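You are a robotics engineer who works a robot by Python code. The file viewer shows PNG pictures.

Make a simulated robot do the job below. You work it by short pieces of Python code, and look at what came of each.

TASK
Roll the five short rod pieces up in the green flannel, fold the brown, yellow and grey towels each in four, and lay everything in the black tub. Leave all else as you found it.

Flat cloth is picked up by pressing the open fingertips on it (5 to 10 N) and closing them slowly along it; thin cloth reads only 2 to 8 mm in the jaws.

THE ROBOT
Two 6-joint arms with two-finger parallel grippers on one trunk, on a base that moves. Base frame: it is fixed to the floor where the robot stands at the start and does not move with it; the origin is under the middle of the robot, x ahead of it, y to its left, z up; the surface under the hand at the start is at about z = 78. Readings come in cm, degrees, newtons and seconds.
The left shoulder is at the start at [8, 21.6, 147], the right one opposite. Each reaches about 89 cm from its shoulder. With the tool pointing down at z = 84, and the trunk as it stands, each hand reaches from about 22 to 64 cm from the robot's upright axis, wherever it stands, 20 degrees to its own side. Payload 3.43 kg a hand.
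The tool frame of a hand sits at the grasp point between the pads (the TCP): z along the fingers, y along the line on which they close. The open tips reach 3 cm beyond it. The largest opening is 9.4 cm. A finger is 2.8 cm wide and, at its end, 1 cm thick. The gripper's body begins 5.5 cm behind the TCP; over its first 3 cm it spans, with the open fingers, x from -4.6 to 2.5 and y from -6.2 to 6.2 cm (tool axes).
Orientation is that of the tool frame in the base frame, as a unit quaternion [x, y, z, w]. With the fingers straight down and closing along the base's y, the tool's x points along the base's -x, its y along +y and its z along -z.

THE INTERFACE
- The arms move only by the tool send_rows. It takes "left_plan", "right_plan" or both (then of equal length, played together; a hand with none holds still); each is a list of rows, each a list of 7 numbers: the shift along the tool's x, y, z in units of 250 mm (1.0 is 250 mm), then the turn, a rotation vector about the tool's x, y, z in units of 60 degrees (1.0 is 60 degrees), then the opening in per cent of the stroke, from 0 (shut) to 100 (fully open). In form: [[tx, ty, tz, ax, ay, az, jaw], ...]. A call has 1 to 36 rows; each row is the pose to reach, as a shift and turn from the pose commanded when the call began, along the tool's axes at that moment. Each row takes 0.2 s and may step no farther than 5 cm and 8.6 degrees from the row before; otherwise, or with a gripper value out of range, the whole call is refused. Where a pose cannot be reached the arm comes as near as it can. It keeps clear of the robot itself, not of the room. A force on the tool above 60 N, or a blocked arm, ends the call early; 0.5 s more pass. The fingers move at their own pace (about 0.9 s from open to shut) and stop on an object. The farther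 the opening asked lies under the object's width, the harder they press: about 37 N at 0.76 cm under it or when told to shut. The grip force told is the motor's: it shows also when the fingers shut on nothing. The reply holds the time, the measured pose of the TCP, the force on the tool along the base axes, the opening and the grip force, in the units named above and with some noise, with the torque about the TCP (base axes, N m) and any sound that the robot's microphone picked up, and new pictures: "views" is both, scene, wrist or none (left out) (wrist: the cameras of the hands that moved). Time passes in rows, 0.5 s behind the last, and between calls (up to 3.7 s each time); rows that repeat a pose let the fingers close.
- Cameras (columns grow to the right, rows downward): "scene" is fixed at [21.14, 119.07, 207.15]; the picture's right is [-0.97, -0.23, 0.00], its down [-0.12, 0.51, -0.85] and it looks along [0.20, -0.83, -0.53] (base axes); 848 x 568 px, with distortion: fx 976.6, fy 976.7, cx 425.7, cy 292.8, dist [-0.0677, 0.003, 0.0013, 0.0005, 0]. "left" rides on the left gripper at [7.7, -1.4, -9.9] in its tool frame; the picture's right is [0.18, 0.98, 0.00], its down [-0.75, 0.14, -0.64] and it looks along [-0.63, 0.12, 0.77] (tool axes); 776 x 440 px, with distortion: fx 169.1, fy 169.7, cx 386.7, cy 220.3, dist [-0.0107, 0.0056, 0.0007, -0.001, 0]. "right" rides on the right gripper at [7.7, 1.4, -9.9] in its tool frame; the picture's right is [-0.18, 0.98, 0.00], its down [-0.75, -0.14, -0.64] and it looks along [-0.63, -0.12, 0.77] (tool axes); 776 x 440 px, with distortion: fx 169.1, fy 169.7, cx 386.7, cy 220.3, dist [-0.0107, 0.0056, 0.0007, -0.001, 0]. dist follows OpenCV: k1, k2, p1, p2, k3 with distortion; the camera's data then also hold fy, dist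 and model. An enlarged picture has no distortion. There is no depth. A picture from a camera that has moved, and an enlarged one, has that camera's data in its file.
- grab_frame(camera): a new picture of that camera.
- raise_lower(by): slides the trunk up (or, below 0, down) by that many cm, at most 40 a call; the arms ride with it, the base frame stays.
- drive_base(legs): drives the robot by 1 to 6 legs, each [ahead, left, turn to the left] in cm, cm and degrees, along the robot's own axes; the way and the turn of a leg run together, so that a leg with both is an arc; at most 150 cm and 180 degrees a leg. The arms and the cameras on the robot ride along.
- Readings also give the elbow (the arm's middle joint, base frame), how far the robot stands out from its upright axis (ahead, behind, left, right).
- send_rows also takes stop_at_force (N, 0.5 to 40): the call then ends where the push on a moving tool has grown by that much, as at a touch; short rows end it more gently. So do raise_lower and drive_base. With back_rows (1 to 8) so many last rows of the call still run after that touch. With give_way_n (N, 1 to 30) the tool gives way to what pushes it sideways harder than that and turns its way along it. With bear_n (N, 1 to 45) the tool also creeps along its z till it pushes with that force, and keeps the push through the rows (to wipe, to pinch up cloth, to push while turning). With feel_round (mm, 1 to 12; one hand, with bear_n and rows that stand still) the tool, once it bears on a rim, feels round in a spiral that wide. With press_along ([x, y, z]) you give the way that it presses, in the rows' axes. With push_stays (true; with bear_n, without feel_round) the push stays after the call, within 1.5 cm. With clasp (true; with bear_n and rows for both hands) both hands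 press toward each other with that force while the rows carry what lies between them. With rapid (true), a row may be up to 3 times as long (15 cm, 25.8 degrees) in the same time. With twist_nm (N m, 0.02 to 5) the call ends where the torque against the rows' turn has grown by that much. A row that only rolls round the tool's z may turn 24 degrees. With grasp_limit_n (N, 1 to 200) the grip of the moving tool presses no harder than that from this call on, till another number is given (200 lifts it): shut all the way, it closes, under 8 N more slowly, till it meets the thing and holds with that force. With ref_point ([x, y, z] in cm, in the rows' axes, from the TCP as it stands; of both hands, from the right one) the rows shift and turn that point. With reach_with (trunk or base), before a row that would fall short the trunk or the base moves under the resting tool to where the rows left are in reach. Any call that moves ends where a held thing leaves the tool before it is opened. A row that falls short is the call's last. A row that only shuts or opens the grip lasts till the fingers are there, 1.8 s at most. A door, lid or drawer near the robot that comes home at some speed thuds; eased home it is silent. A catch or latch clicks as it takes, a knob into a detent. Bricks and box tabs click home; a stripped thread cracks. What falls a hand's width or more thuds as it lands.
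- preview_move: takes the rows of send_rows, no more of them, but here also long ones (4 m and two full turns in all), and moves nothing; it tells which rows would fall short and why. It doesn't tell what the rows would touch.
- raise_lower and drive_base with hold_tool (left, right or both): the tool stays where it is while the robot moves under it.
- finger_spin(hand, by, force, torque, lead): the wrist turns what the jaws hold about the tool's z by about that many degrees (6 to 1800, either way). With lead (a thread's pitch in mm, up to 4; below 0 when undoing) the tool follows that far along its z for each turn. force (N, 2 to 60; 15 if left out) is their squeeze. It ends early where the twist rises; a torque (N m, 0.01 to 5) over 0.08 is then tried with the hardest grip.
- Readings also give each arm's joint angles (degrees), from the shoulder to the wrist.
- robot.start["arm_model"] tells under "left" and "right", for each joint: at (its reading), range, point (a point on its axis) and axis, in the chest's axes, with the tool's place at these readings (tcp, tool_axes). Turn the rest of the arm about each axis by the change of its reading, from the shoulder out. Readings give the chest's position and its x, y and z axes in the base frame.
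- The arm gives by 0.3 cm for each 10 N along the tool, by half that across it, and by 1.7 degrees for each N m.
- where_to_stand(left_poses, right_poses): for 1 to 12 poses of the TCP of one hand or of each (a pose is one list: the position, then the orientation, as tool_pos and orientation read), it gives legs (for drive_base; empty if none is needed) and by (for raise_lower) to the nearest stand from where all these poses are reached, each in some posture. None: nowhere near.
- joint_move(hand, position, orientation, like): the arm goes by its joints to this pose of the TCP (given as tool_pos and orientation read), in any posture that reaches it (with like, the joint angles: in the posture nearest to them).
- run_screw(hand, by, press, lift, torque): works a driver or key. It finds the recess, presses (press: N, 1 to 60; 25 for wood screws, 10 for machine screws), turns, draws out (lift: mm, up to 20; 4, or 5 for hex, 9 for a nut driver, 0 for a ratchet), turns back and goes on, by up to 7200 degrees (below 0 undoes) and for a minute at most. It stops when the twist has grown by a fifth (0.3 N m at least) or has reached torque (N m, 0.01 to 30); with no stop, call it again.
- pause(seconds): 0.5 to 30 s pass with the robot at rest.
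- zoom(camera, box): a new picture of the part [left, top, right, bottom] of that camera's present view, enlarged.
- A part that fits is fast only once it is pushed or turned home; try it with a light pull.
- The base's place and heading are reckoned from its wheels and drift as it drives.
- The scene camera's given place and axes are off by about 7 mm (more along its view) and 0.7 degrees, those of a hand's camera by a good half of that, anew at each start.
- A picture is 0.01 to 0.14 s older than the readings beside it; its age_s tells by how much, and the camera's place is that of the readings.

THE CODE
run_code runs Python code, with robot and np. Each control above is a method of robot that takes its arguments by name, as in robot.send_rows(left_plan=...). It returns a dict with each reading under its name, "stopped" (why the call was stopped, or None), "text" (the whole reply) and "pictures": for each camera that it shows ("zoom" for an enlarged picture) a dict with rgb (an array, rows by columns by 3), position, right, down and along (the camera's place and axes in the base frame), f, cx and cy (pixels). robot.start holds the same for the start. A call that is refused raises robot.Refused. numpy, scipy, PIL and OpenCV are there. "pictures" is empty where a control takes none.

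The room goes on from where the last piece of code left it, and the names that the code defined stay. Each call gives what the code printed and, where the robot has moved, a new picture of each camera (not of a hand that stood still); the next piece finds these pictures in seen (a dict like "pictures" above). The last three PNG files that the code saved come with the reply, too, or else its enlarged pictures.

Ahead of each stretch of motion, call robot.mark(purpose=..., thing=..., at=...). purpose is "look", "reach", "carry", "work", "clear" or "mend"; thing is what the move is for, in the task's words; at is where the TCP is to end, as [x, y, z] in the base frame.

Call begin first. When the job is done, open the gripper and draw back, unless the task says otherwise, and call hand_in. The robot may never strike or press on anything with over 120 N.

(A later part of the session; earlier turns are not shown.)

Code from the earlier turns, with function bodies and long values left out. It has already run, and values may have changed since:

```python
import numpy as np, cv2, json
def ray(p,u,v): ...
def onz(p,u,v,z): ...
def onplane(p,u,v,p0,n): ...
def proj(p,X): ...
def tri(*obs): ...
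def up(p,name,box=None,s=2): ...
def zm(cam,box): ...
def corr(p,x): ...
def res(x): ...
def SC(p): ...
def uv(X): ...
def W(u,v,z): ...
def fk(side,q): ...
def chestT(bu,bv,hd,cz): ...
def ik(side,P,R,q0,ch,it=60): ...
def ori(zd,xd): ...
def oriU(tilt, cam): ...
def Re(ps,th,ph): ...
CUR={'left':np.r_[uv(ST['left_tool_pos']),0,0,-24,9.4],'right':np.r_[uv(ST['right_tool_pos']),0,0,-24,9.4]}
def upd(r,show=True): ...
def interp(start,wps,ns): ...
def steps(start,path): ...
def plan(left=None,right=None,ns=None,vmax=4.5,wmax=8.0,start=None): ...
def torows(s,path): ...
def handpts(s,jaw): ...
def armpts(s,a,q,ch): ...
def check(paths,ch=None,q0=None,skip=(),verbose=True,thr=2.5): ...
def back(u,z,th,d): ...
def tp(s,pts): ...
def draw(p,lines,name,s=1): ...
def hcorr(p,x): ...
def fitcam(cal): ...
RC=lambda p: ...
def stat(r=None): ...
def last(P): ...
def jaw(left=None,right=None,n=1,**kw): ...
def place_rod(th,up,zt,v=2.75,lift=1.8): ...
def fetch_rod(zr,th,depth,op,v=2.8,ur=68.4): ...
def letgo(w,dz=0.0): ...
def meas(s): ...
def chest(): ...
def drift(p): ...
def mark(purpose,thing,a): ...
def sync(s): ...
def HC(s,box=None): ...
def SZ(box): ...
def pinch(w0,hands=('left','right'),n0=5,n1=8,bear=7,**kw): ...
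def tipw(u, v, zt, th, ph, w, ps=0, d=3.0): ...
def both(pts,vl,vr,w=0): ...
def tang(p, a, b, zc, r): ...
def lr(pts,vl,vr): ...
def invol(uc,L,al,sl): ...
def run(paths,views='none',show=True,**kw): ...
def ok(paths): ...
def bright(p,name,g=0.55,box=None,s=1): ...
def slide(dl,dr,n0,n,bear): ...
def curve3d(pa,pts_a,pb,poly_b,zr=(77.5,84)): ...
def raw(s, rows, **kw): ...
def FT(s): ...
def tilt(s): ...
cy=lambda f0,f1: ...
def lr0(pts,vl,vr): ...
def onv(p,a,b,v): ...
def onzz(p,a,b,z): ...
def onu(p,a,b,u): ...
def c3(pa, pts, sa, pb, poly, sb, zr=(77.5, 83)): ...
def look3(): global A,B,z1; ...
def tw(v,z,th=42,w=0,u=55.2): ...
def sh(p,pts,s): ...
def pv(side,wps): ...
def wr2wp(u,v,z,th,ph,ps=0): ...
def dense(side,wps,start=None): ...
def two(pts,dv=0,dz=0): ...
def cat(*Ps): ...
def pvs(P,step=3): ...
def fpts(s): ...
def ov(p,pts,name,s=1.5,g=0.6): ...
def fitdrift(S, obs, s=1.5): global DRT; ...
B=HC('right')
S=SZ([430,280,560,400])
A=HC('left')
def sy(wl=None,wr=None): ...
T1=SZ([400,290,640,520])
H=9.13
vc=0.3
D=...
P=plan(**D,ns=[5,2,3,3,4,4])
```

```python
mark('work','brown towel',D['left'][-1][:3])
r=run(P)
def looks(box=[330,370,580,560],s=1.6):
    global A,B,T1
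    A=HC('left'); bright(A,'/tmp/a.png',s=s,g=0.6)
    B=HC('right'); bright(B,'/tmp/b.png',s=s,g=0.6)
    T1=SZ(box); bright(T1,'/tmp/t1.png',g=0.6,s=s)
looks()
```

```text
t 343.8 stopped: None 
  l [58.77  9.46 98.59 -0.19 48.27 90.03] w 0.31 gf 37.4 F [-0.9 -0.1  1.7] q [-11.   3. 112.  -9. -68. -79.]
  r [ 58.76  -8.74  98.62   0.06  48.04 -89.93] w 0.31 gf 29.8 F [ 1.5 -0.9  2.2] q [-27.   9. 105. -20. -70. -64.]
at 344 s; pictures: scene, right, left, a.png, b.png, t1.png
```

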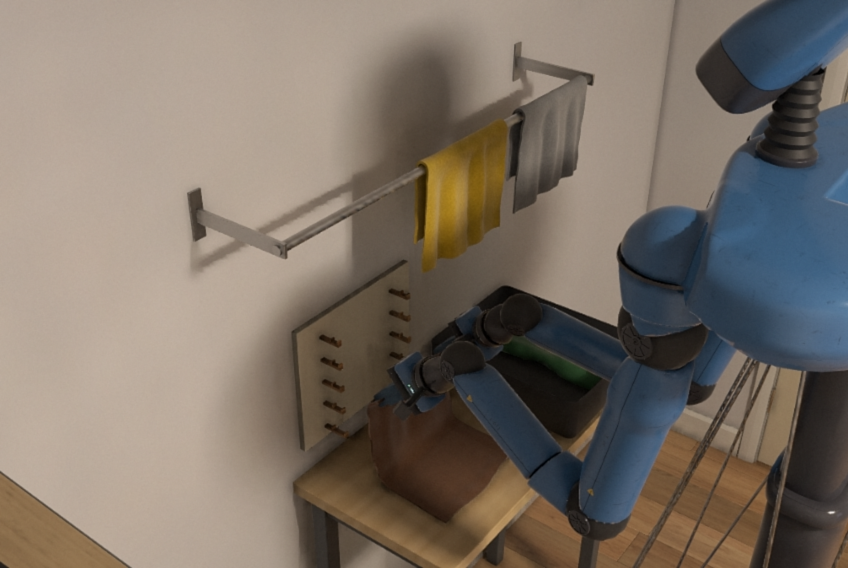

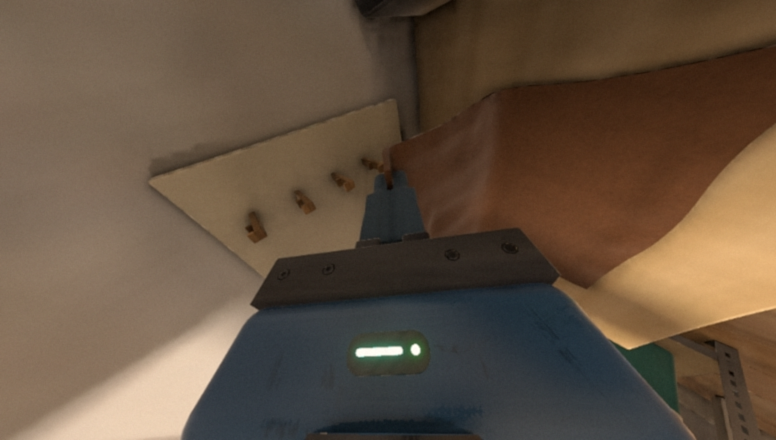

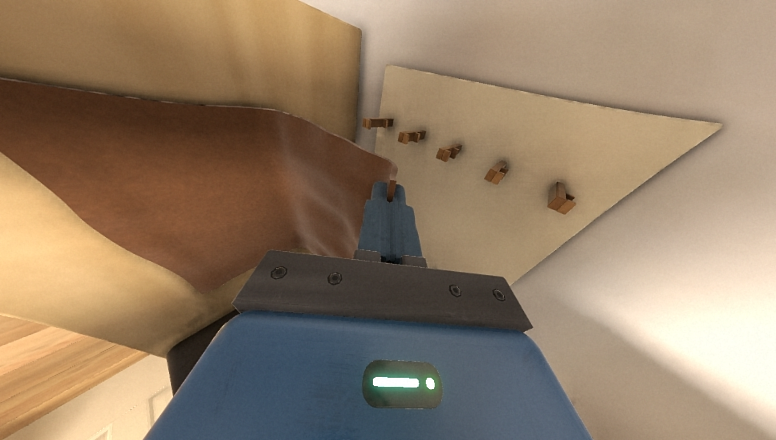

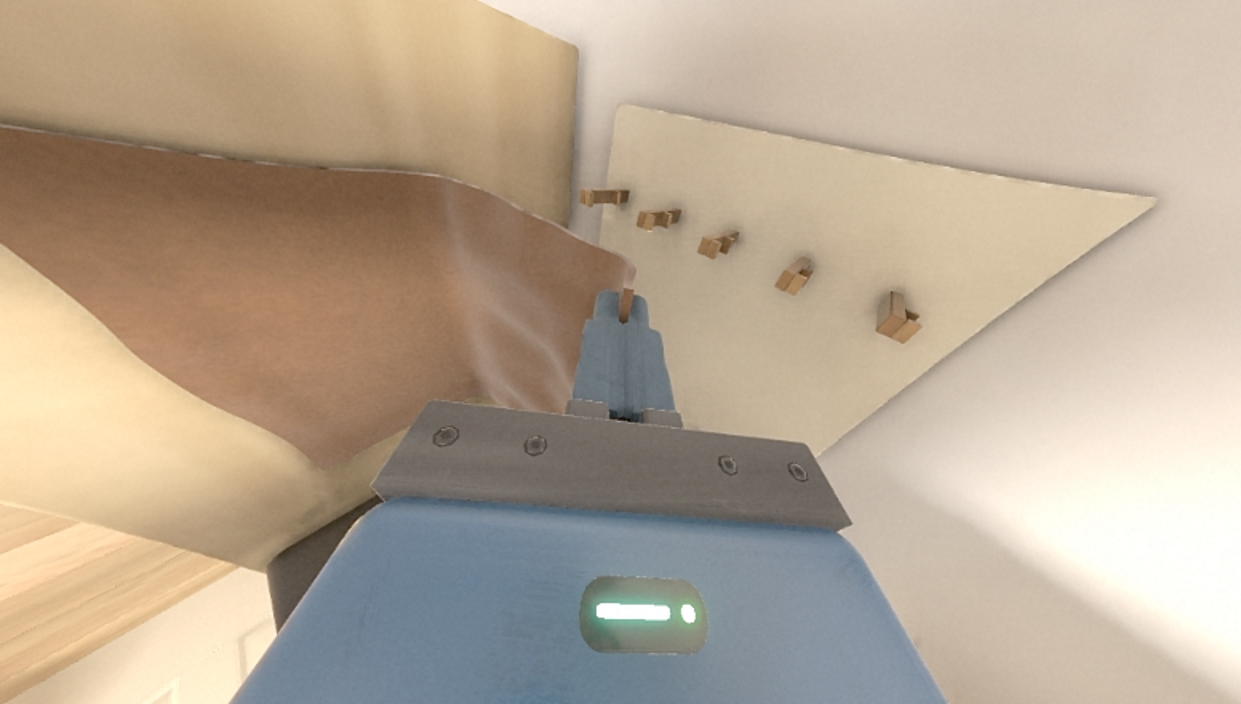

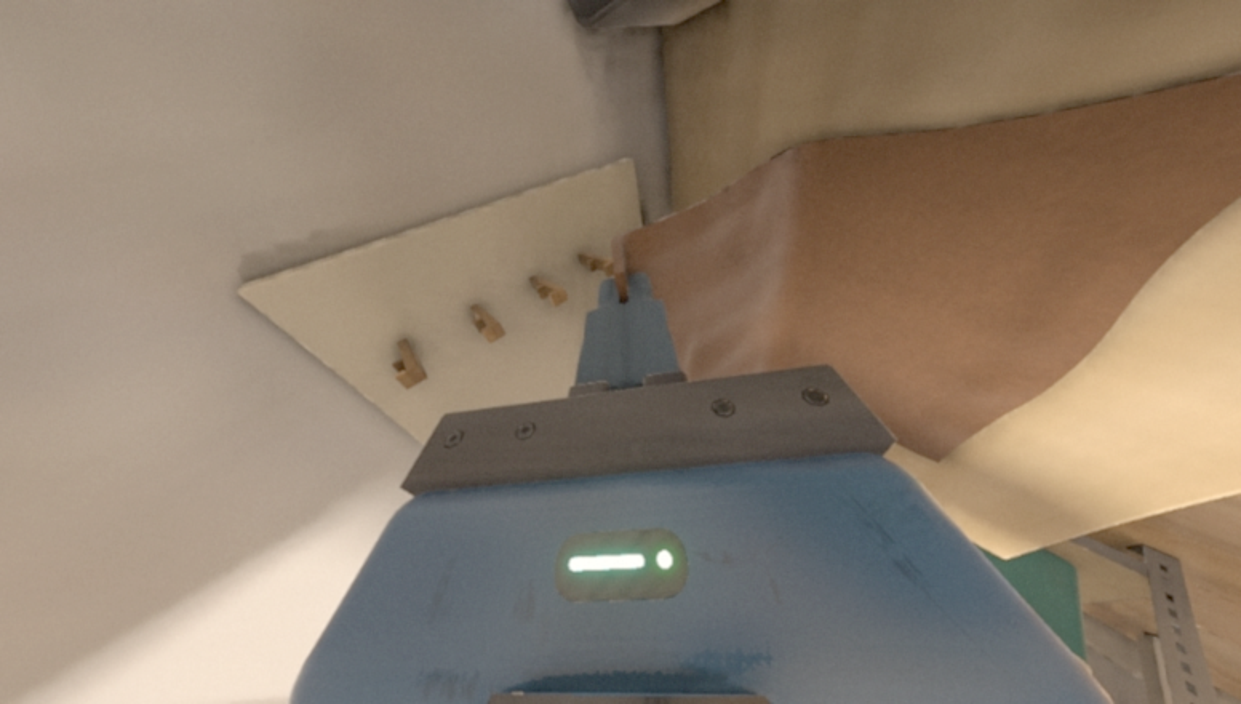

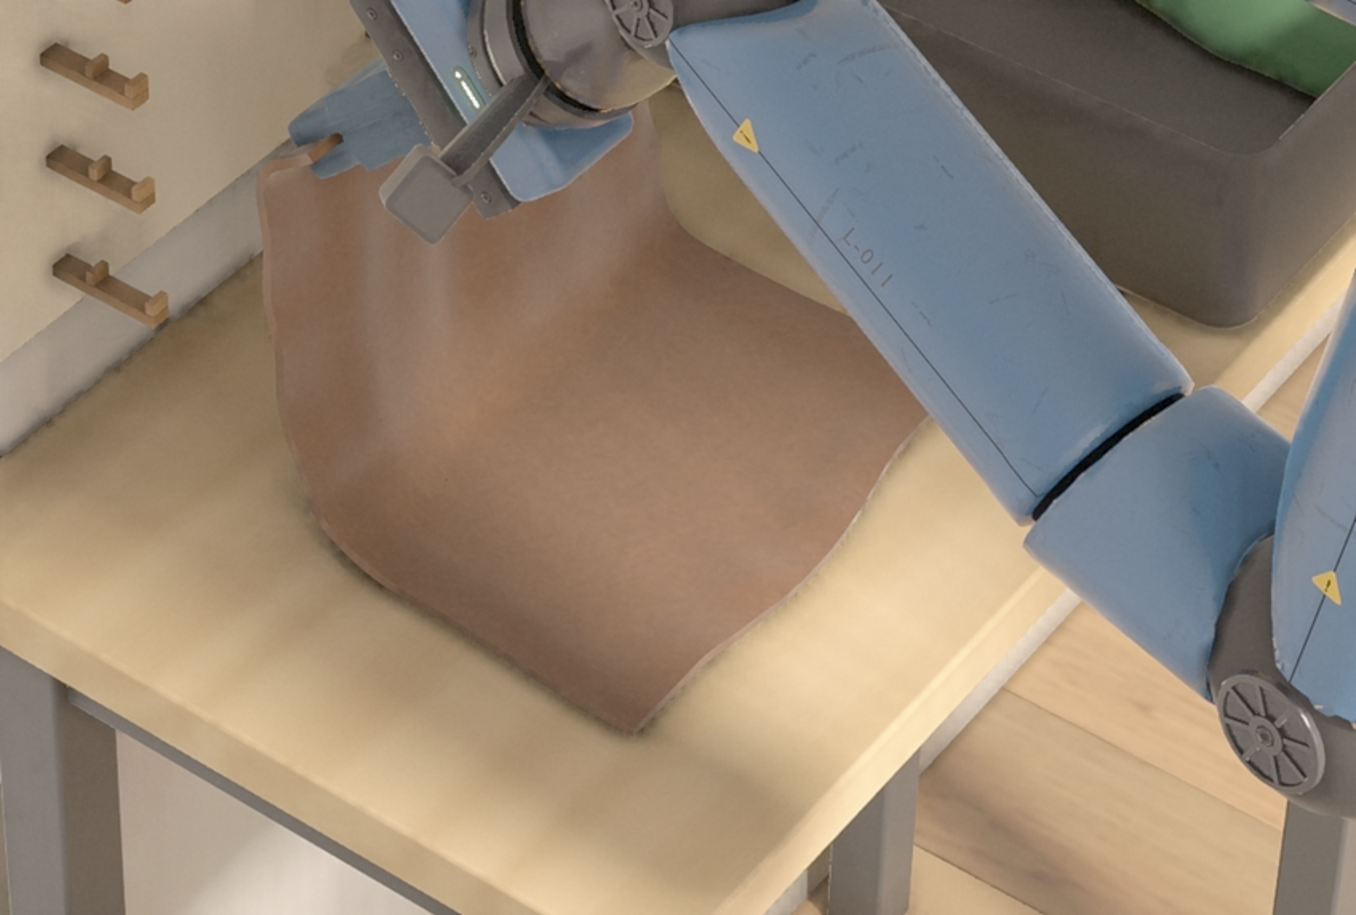

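```python
print('scene hem',[np.round(onzz(T1,a/1.6,b/1.6,78.45),1)[:2].tolist() for a,b in [(633,730),(700,660),(800,585),(860,505),(925,418)]])
print('scene left edge',[np.round(onzz(T1,a/1.6,b/1.6,78.45),1)[:2].tolist() for a,b in [(560,688),(470,632),(385,582)]])
print('scene right edge',[np.round(onzz(T1,a/1.6,b/1.6,78.45),1)[:2].tolist() for a,b in [(848,315),(760,277),(700,243)]])
print('A hem',[np.round(onzz(A,a/1.6,b/1.6,78.45),1)[:2].tolist() for a,b in [(322,468),(270,430),(200,398),(130,352),(70,295),(2,243)]])
print('A left',[np.round(onzz(A,a/1.6,b/1.6,78.45),1)[:2].tolist() for a,b in [(2,127),(130,145),(280,167)]])
print('B hem',[np.round(onzz(B,a/1.6,b/1.6,78.45),1)[:2].tolist() for a,b in [(940,459),(1000,418),(1090,352),(1160,268),(1238,200)]])
print('B right',[np.round(onzz(B,a/1.6,b/1.6,78.45),1)[:2].tolist() for a,b in [(1238,75),(1100,105),(950,130)]])
```

```text
scene hem [[43.7, 12.5], [43.8, 8.0], [43.1, 2.2], [43.8, -3.0], [44.5, -9.0]]
scene left edge [[47.2, 12.5], [51.8, 12.2], [56.1, 12.0]]
scene right edge [[50.7, -12.4], [55.0, -12.2], [58.3, -12.5]]
A hem [[44.3, -12.3], [44.0, -5.5], [43.0, -0.9], [42.9, 3.1], [43.3, 6.4], [43.5, 8.7]]
A left [[45.9, 12.6], [47.9, 12.5], [51.9, 12.1]]
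B hem [[43.9, 12.2], [43.5, 5.6], [43.3, -0.9], [44.2, -5.7], [44.5, -8.4]]
B right [[47.0, -12.3], [49.1, -12.2], [53.2, -12.1]]
at 344 s; pictures: none, as the robot has not moved
```

```python
def two2(pts):
    # (uL,uR,vL,vR,ztip,theta,w)
    return dict(left=[tipw(a,c,z,t,90,w) for a,b,c,d,z,t,w in pts],right=[tipw(b,d,z,t,-90,w) for a,b,c,d,z,t,w in pts])
vL,vR=9.5,-9.3
pts=[(58.4,58.8,9.45,-9.0,94.1,46,0),(52.5,53.1,vL,vR,90.9,46,0),(48.45,49.05,vL,vR,86.6,48,0),(46.45,47.05,vL,vR,82.4,50,0),(45.95,46.55,vL,vR,80.3,50,0)]
D=two2(pts); P=plan(**D,ns=[3,4,4,3,3]); check(P); print(ok(P))
mark('work','brown towel',D['left'][-1][:3])
r=run(P)
looks()
```

```text
left 17 rows; ik err 0.0 @ 0 qmin [-20. -22. 104. -25. -68. -79.] qmax [-11.   3. 117.  -9. -37. -56.] dq 4.0 {'table': (1.5, 16, 31)}
right 17 rows; ik err 0.0 @ 16 qmin [-40. -13.  98. -40. -70. -64.] qmax [-27.   8. 110. -20. -50. -34.] dq 4.0 {'table': (1.5, 16, 1), 'tubL': (1.6, 16, 64), 'tubN': (1.5, 15, 64)}
 arm gap 9.1 @ 0
True
t 348.2 stopped: None 
  l [43.64  9.43 82.29  0.34 49.76 89.97] w 0.31 gf 36.8 F [-1.8 -0.5  1.9] q [-20. -22. 105. -26. -38. -56.]
  r [ 44.28  -9.25  82.25  -0.28  49.95 -90.27] w 0.31 gf 30.3 F [ 1.3 -2.4  0.1] q [-40. -13.  98. -40. -50. -34.]
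at 348 s; pictures: scene, right, left, a.png, b.png, t1.png
```

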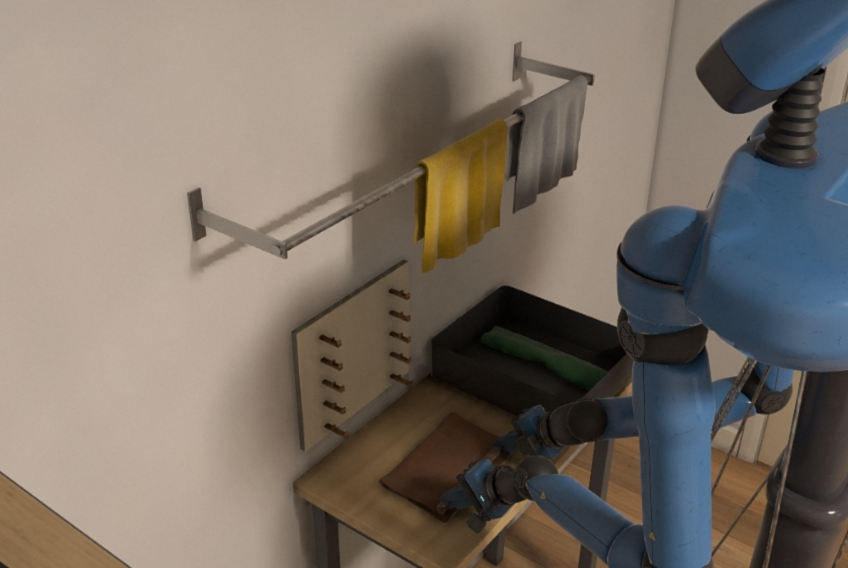

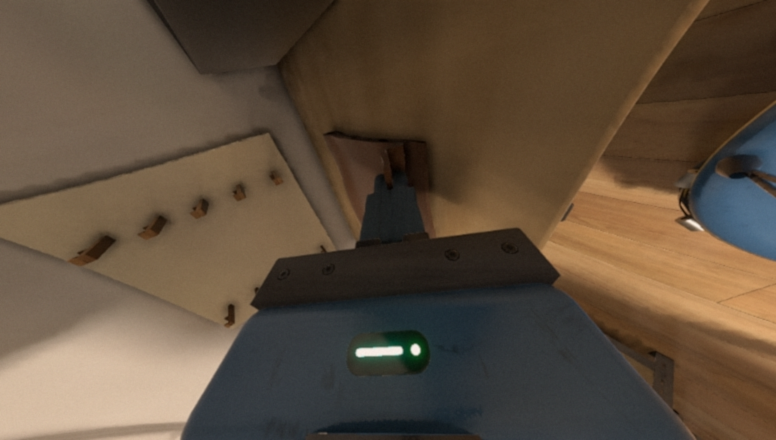

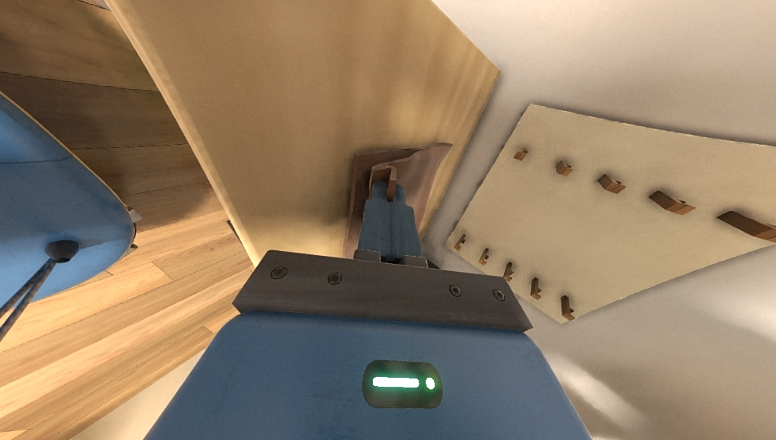

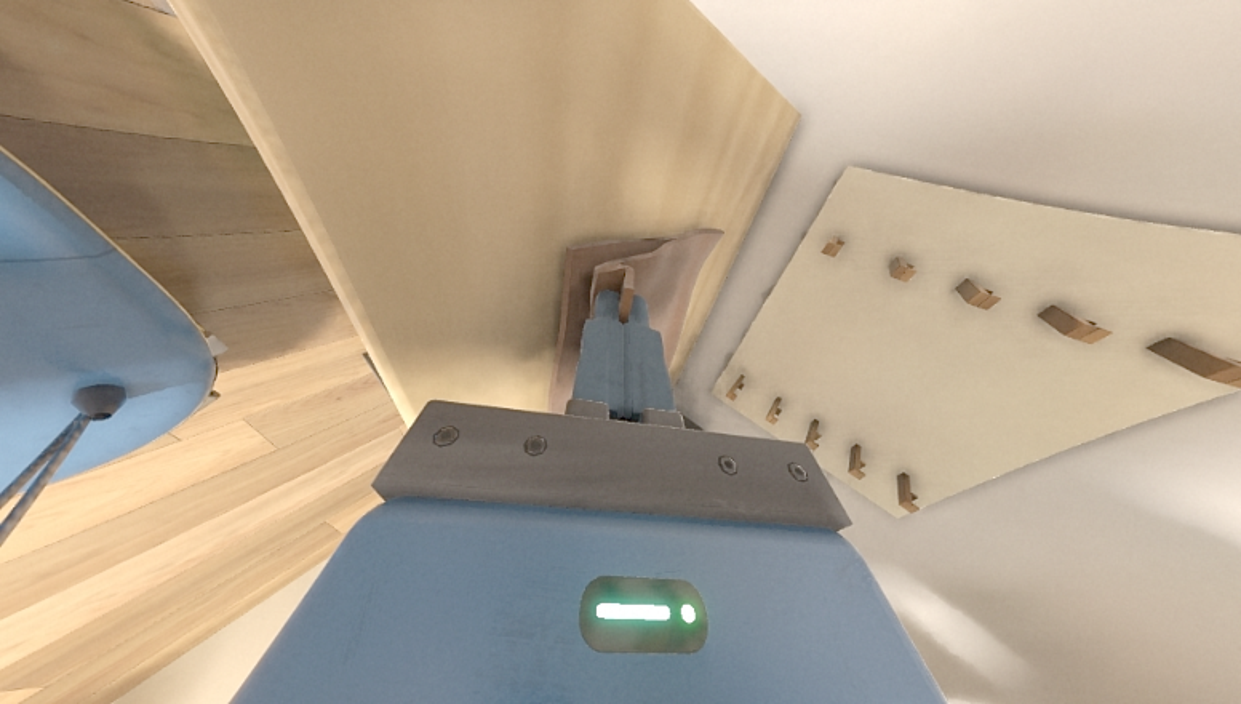

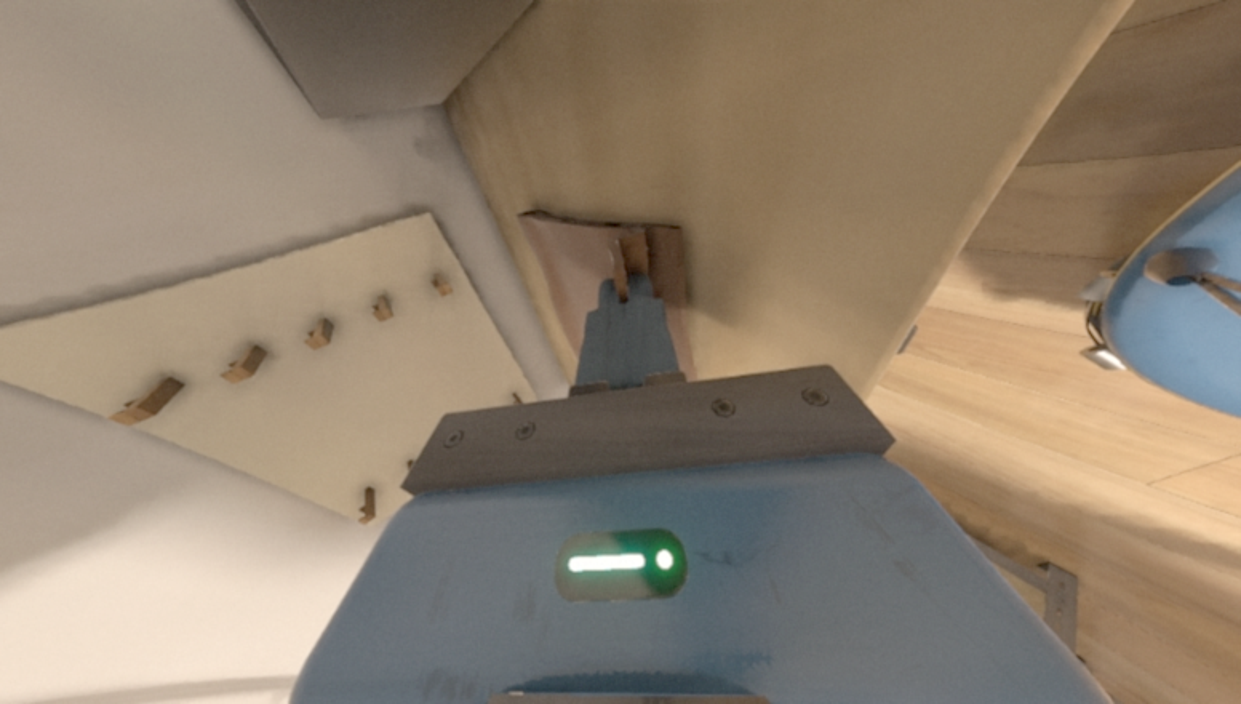

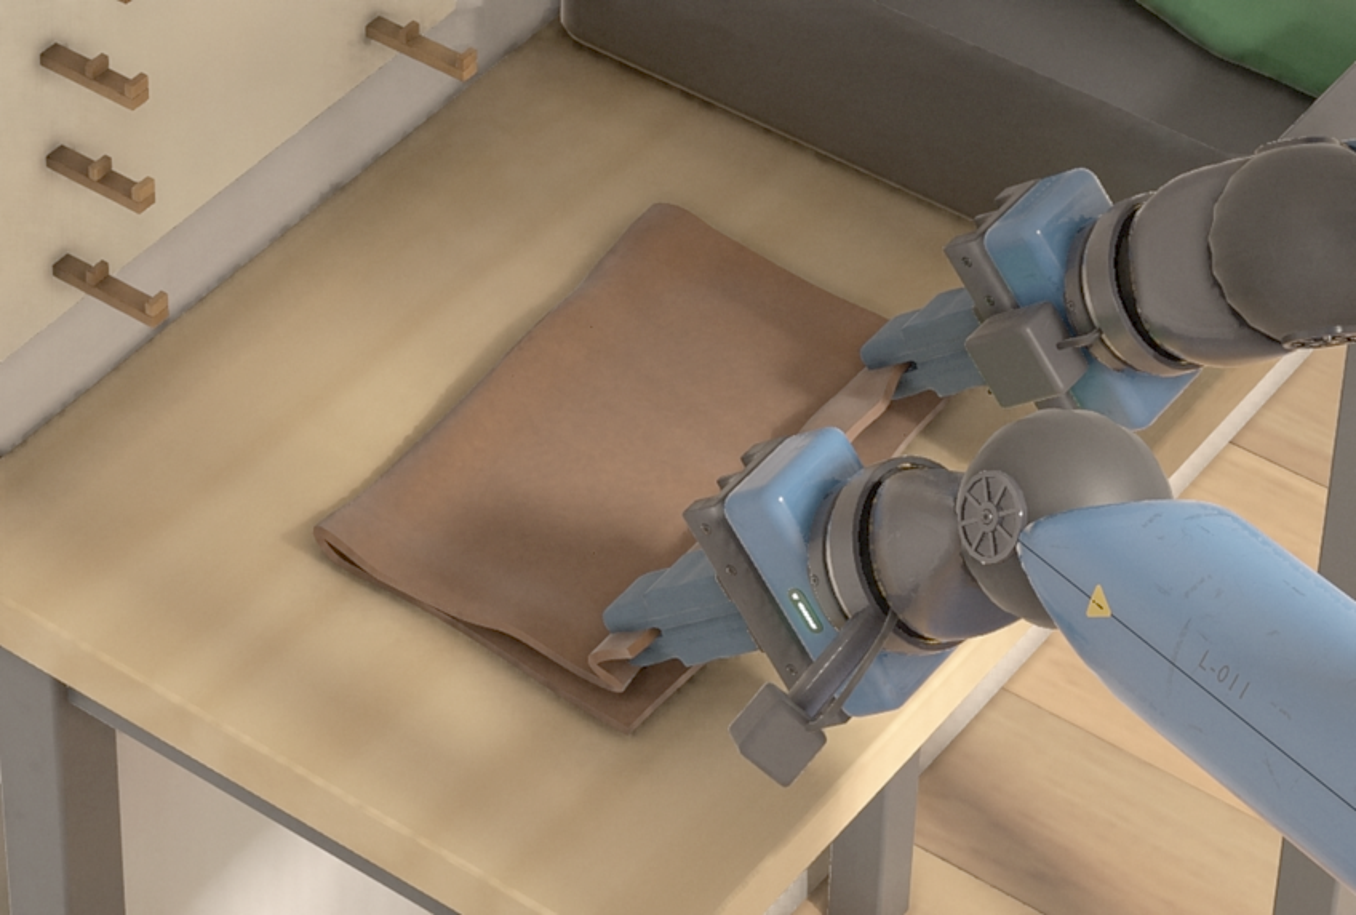

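```python
Z=SZ([370,465,470,535]); bright(Z,'/tmp/z.png',g=0.55,s=1.6)
A=HC('left',[335,130,465,230]); bright(A,'/tmp/a.png',s=1.4,g=0.55)
B=HC('right',[315,120,445,220]); bright(B,'/tmp/b.png',s=1.4,g=0.55)
print('fold',[np.round(onzz(T1,a/1.6,b/1.6,79.2),1)[:2].tolist() for a,b in [(315,527),(400,460),(490,372),(570,290),(655,207)]])
print('near L',np.round(onzz(T1,630/1.6,729/1.6,78.45),1))
```

```text
fold [[59.7, 11.9], [59.5, 6.8], [59.9, 0.4], [60.4, -5.8], [60.8, -12.5]]
near L [43.8 12.6 78.5]
at 348 s; pictures: z.png, a.png, b.png
```

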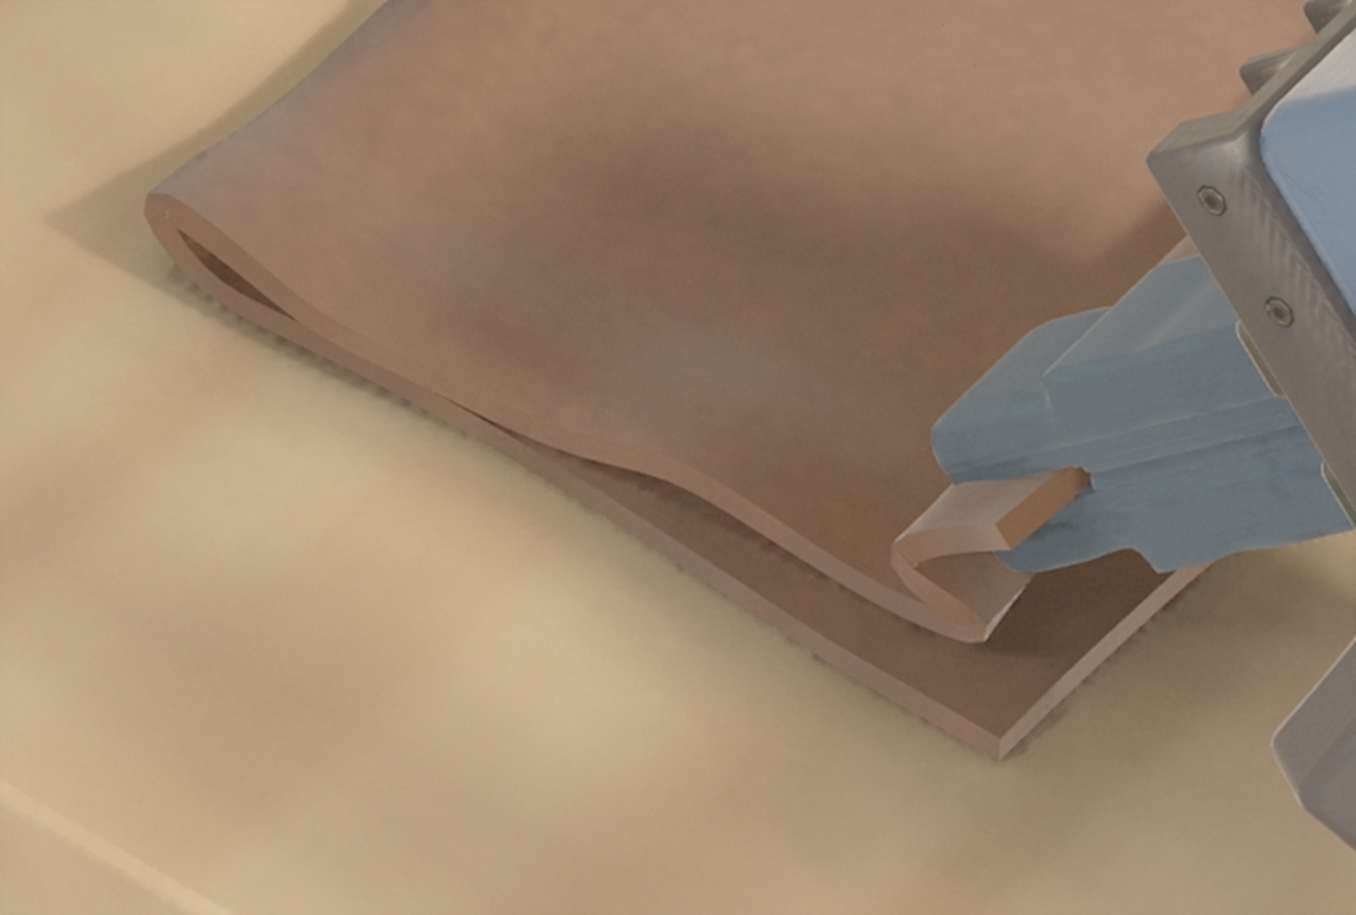

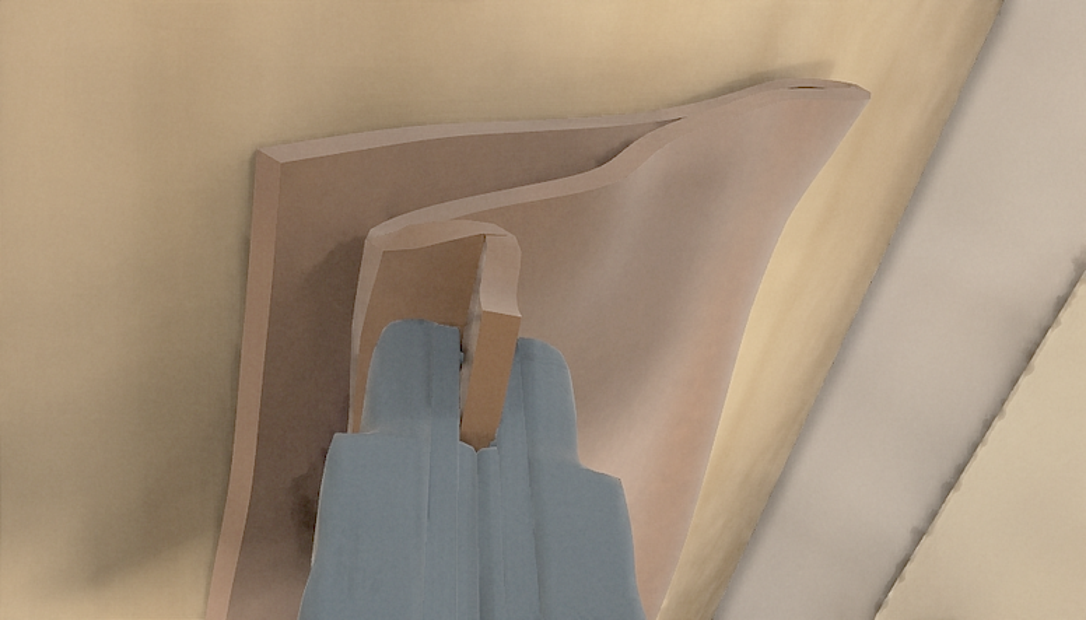

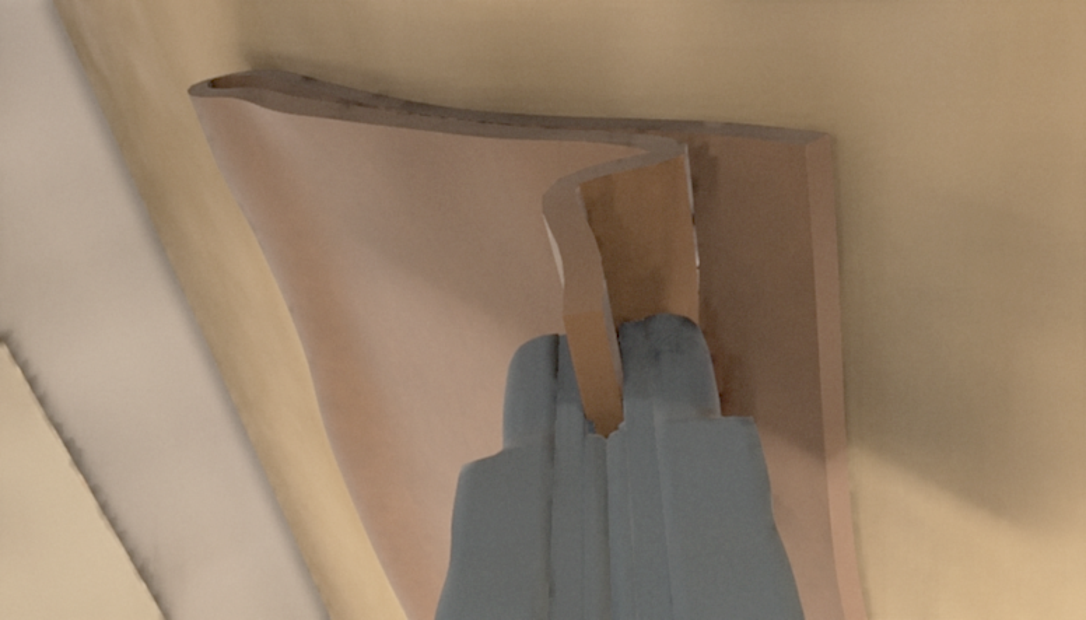

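```python
def t2(p,a,s,q,b,s2):
    X,e=tri((p,a[0]/s,a[1]/s),(q,b[0]/s2,b[1]/s2)); return uv(X),e
pts=[t2(Z,(1003,538),1.6,A,(500,313),1.4),t2(Z,(900,553),1.6,A,(503,234),1.4),t2(Z,(983,633),1.6,A,(374,240),1.4),t2(Z,(668,470),1.6,A,(605,177),1.4),t2(Z,(158,205),1.6,A,(862,94),1.4),t2(Z,(1000,747),1.6,A,(268,156),1.4)]
for p_ in pts: print(np.round(p_[0],2),p_[1])
Q=np.array([p_[0] for p_ in pts]); print(np.round(np.linalg.norm(np.diff(Q,axis=0),axis=1),2))
for nm,(a,b) in dict(hem=(585,316),ztop=(562,195),zbot=(680,150),fold=(197,90),near=(820,138)).items():
    print(nm,[np.round(onv(B,a/1.4,b/1.4,v),1).tolist() for v in (-11.7,-12.3)])
print(np.round(onzz(B,197/1.4,90/1.4,79.0),1),np.round(onzz(B,680/1.4,150/1.4,78.9),1),np.round(onzz(B,820/1.4,138/1.4,78.3),1))
```

```text
[44.23 12.12 81.8 ] [0.02, 0.02]
[46.   12.1  80.42] [0.01, 0.01]
[44.74 11.84 79.42] [0.01, 0.01]
[50.35 11.72 79.17] [0.04, 0.04]
[59.19 12.35 79.68] [0.05, 0.05]
[43.84 12.63 78.41] [0.01, 0.01]
[ 2.24  1.63  5.62  8.87 15.41]
hem [[44.9, -11.7, 82.0], [43.8, -12.3, 82.8]]
ztop [[48.2, -11.7, 79.6], [46.6, -12.3, 80.7]]
zbot [[47.8, -11.7, 77.7], [46.3, -12.3, 79.0]]
fold [[63.9, -11.7, 78.2], [60.3, -12.3, 79.5]]
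near [[46.1, -11.7, 76.7], [44.9, -12.3, 78.2]]
[ 61.7 -12.1  79. ] [ 46.5 -12.2  78.9] [ 44.8 -12.3  78.3]
at 348 s; pictures: none, as the robot has not moved
```

```python
def two3(pts):
    # (uL,uR,zL,zR,theta,w) at the global vL,vR
    return dict(left=[tipw(a,vL,c,t,90,w) for a,b,c,d,t,w in pts],right=[tipw(b,vR,d,t,-90,w) for a,b,c,d,t,w in pts])
sy(0,0)
pts=[(46.4,47.2,84.5,84.5,50,0),(49.5,50.5,90.2,90.1,48,0),(55.5,56.2,94.3,94.2,46,0),(60,60.4,95.1,95.2,45,0),(62.3,62.5,94.2,94.5,45,0),(60.2,60.4,92.3,92.6,45,0),(53.5,54.2,89.8,89.9,46,0),(48.7,49.5,85.8,85.8,48,0),(46.5,47.35,82.3,82.3,50,0),(45.8,46.65,80.3,80.3,50,0)]
D=two3(pts); P=plan(**D,ns=[2,3,3,2,3,3,4,4,3,3]); check(P); print(ok(P))
mark('mend','brown towel',D['left'][-1][:3])
r=run(P)
def looke():
    global Z,A,B
    Z=SZ([365,400,545,540]); bright(Z,'/tmp/z.png',g=0.55,s=1.6)
    A=HC('left',[335,130,465,230]); bright(A,'/tmp/a.png',s=1.4,g=0.55)
    B=HC('right',[315,120,445,220]); bright(B,'/tmp/b.png',s=1.4,g=0.55)
looke()
```

```text
left 30 rows; ik err 0.01 @ 11 qmin [-20. -22. 105. -26. -70. -79.] qmax [-11.   6. 120.  -8. -37. -56.] dq 5.0 {'table': (1.5, 29, 31)}
right 30 rows; ik err 0.01 @ 11 qmin [-40. -13.  98. -40. -72. -66.] qmax [-24.  11. 113. -18. -50. -34.] dq 5.0 {'table': (1.5, 29, 1), 'tubL': (1.5, 27, 64), 'tubN': (1.4, 28, 64)}
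 arm gap 9.5 @ 0
True
t 354.7 stopped: None 
  l [43.43  9.47 82.21 -0.23 50.2  89.99] w 0.31 gf 36.4 F [-1.6 -0.8  1.7] q [-20. -22. 105. -26. -37. -56.]
  r [ 44.29  -9.35  82.24   0.37  50.18 -89.67] w 0.31 gf 30.0 F [ 1.2 -1.   1.5] q [-40. -13.  98. -40. -49. -34.]
at 355 s; pictures: scene, z.png, a.png, b.png
```

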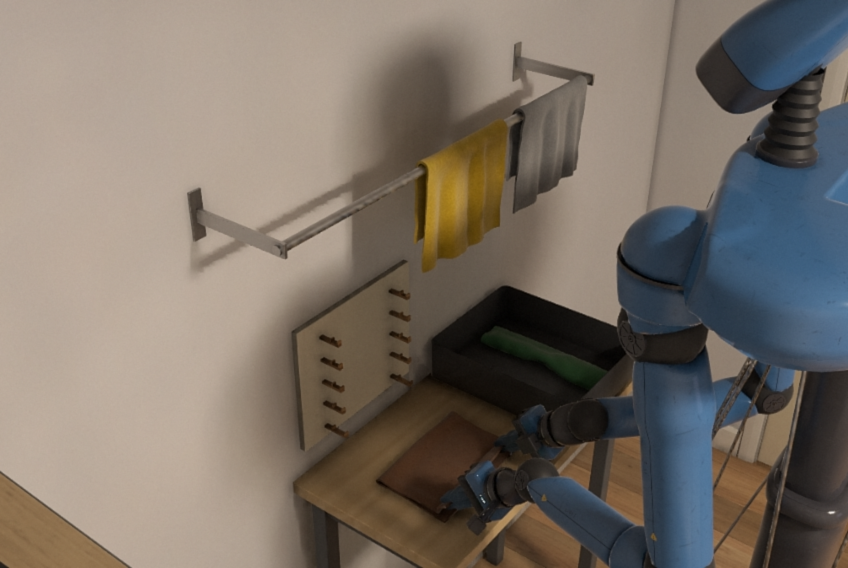

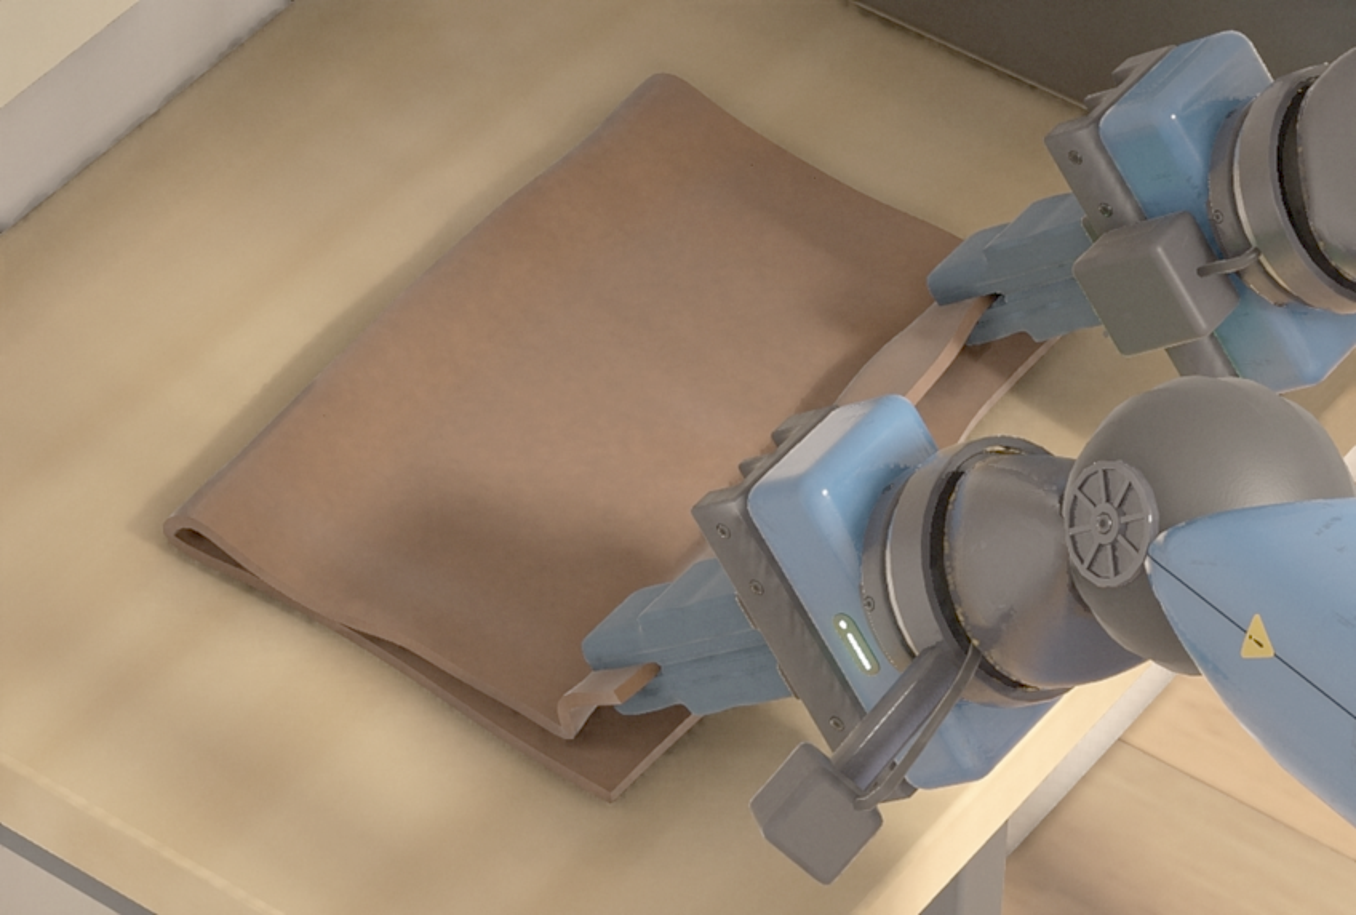

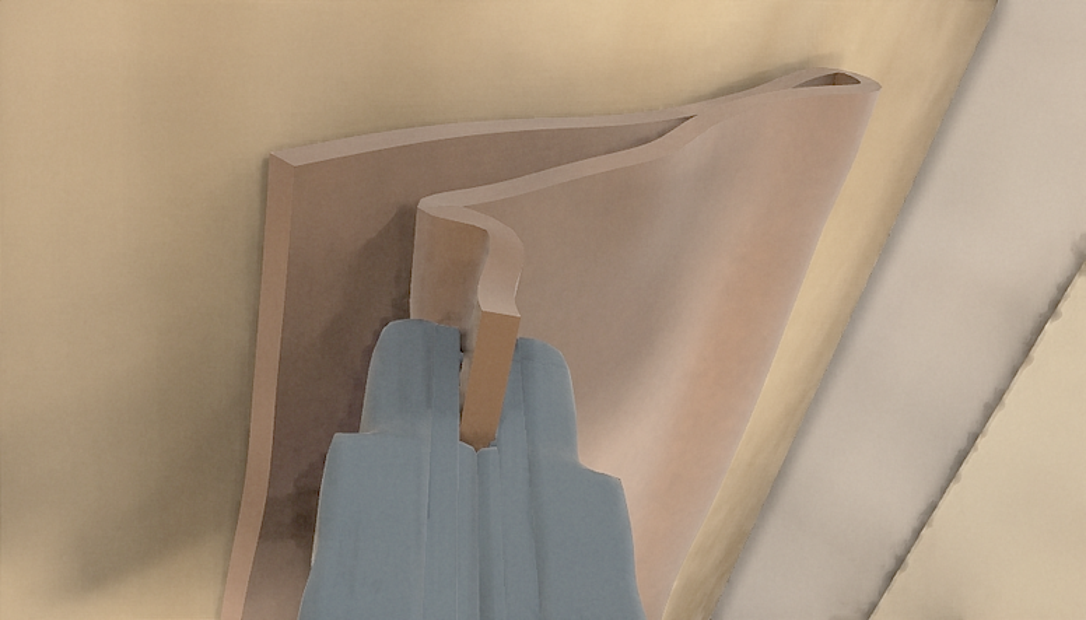

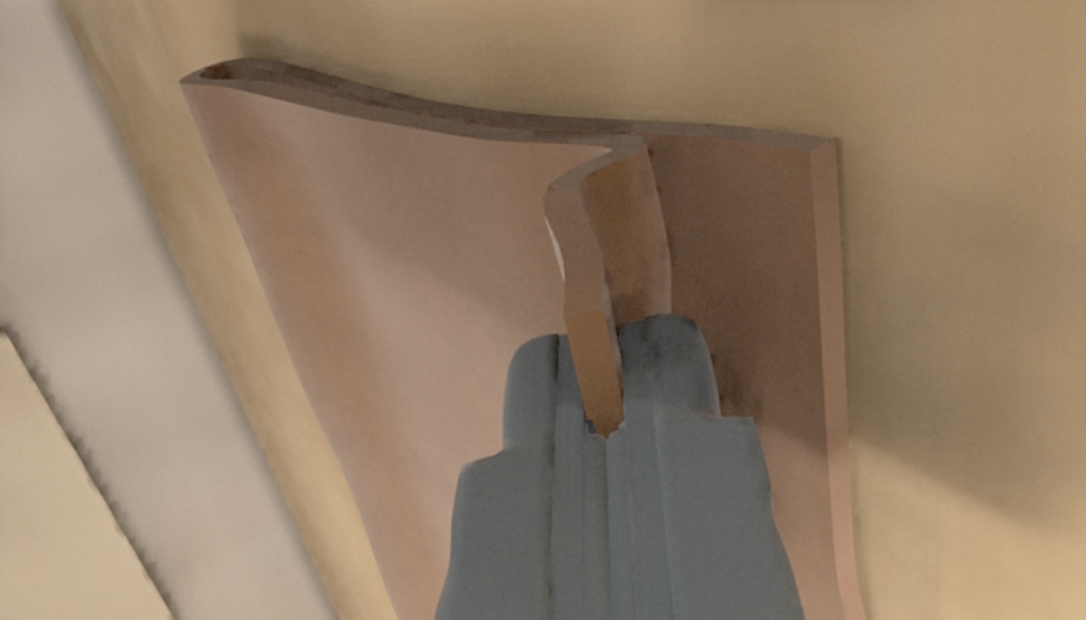

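```python
pts=[t2(Z,(620,697),1.6,A,(500,313),1.4),t2(Z,(562,705),1.6,A,(503,238),1.4),t2(Z,(567,733),1.6,A,(424,204),1.4),t2(Z,(170,527),1.6,A,(870,86),1.4),t2(Z,(610,796),1.6,A,(283,158),1.4)]
for p_ in pts: print(np.round(p_[0],2),p_[1])
Q=np.array([p_[0] for p_ in pts]); print(np.round(np.linalg.norm(np.diff(Q,axis=0),axis=1),2))
print('R fold',np.round(onzz(B,190/1.4,78/1.4,79.4),1),'zbot',np.round(onzz(B,632/1.4,143/1.4,78.9),1),'near',np.round(onzz(B,825/1.4,143/1.4,78.3),1),'ztop',np.round(onv(B,562/1.4,192/1.4,-12.2),1),'hem',np.round(onv(B,585/1.4,313/1.4,-11.9),1))
print('fold',[np.round(onzz(Z,a/1.6,b/1.6,79.4),1)[:2].tolist() for a,b in [(170,517),(300,400),(420,275),(540,180),(655,77)]])
```

```text
[43.97 12.17 81.78] [0.02, 0.02]
[46.01 12.01 80.21] [0.05, 0.05]
[45.93 11.9  78.98] [0.04, 0.04]
[59.82 12.37 79.47] [0.2, 0.2]
[43.88 12.63 78.4 ] [0.04, 0.04]
[ 2.58  1.24 13.91 15.98]
R fold [ 61.  -12.4  79.4] zbot [ 47.4 -12.3  78.9] near [ 44.7 -12.3  78.3] ztop [ 47.2 -12.2  80.3] hem [ 44.8 -11.9  82.1]
fold [[60.0, 12.2], [60.2, 6.0], [60.8, -0.7], [60.6, -6.5], [60.7, -12.8]]
at 355 s; pictures: none, as the robot has not moved
```

```python
pts=[(44.5,45.35,80.05,80.05,50,0),(44.5,45.35,80.25,80.25,50,1.3),(44.4,45.25,80.25,80.25,50,1.3),(41.6,42.2,80.5,80.5,48,1.5)]
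D=two3(pts); P=plan(**D,ns=[3,2,1,4]); check(P); print(ok(P))
mark('clear','brown towel',D['left'][-1][:3])
r=run(P)
looke()
```

```text
left 10 rows; ik err 0.01 @ 1 qmin [-24. -27. 105. -28. -40. -55.] qmax [-20. -22. 110. -26. -37. -51.] dq 1.0 {'table': (1.0, 5, 31)}
right 10 rows; ik err 0.01 @ 6 qmin [-46. -18.  98. -41. -55. -33.] qmax [-40. -13. 103. -40. -50. -30.] dq 1.0 {'table': (1.0, 5, 1), 'tubL': (1.7, 0, 64), 'tubN': (1.6, 0, 64)}
 arm gap 9.6 @ 9
True
t 357.2 stopped: None 
  l [39.4   9.61 82.57 -0.11 47.73 89.69] w 1.3 gf 0.1 F [-1.  -0.5  1.6] q [-24. -27. 110. -27. -40. -52.]
  r [ 40.01  -9.31  82.52  -0.36  47.86 -90.19] w 1.3 gf 0.2 F [ 2.5 -0.1  1.3] q [-46. -18. 103. -40. -56. -30.]
at 357 s; pictures: scene, right, left, z.png, a.png, b.png
```

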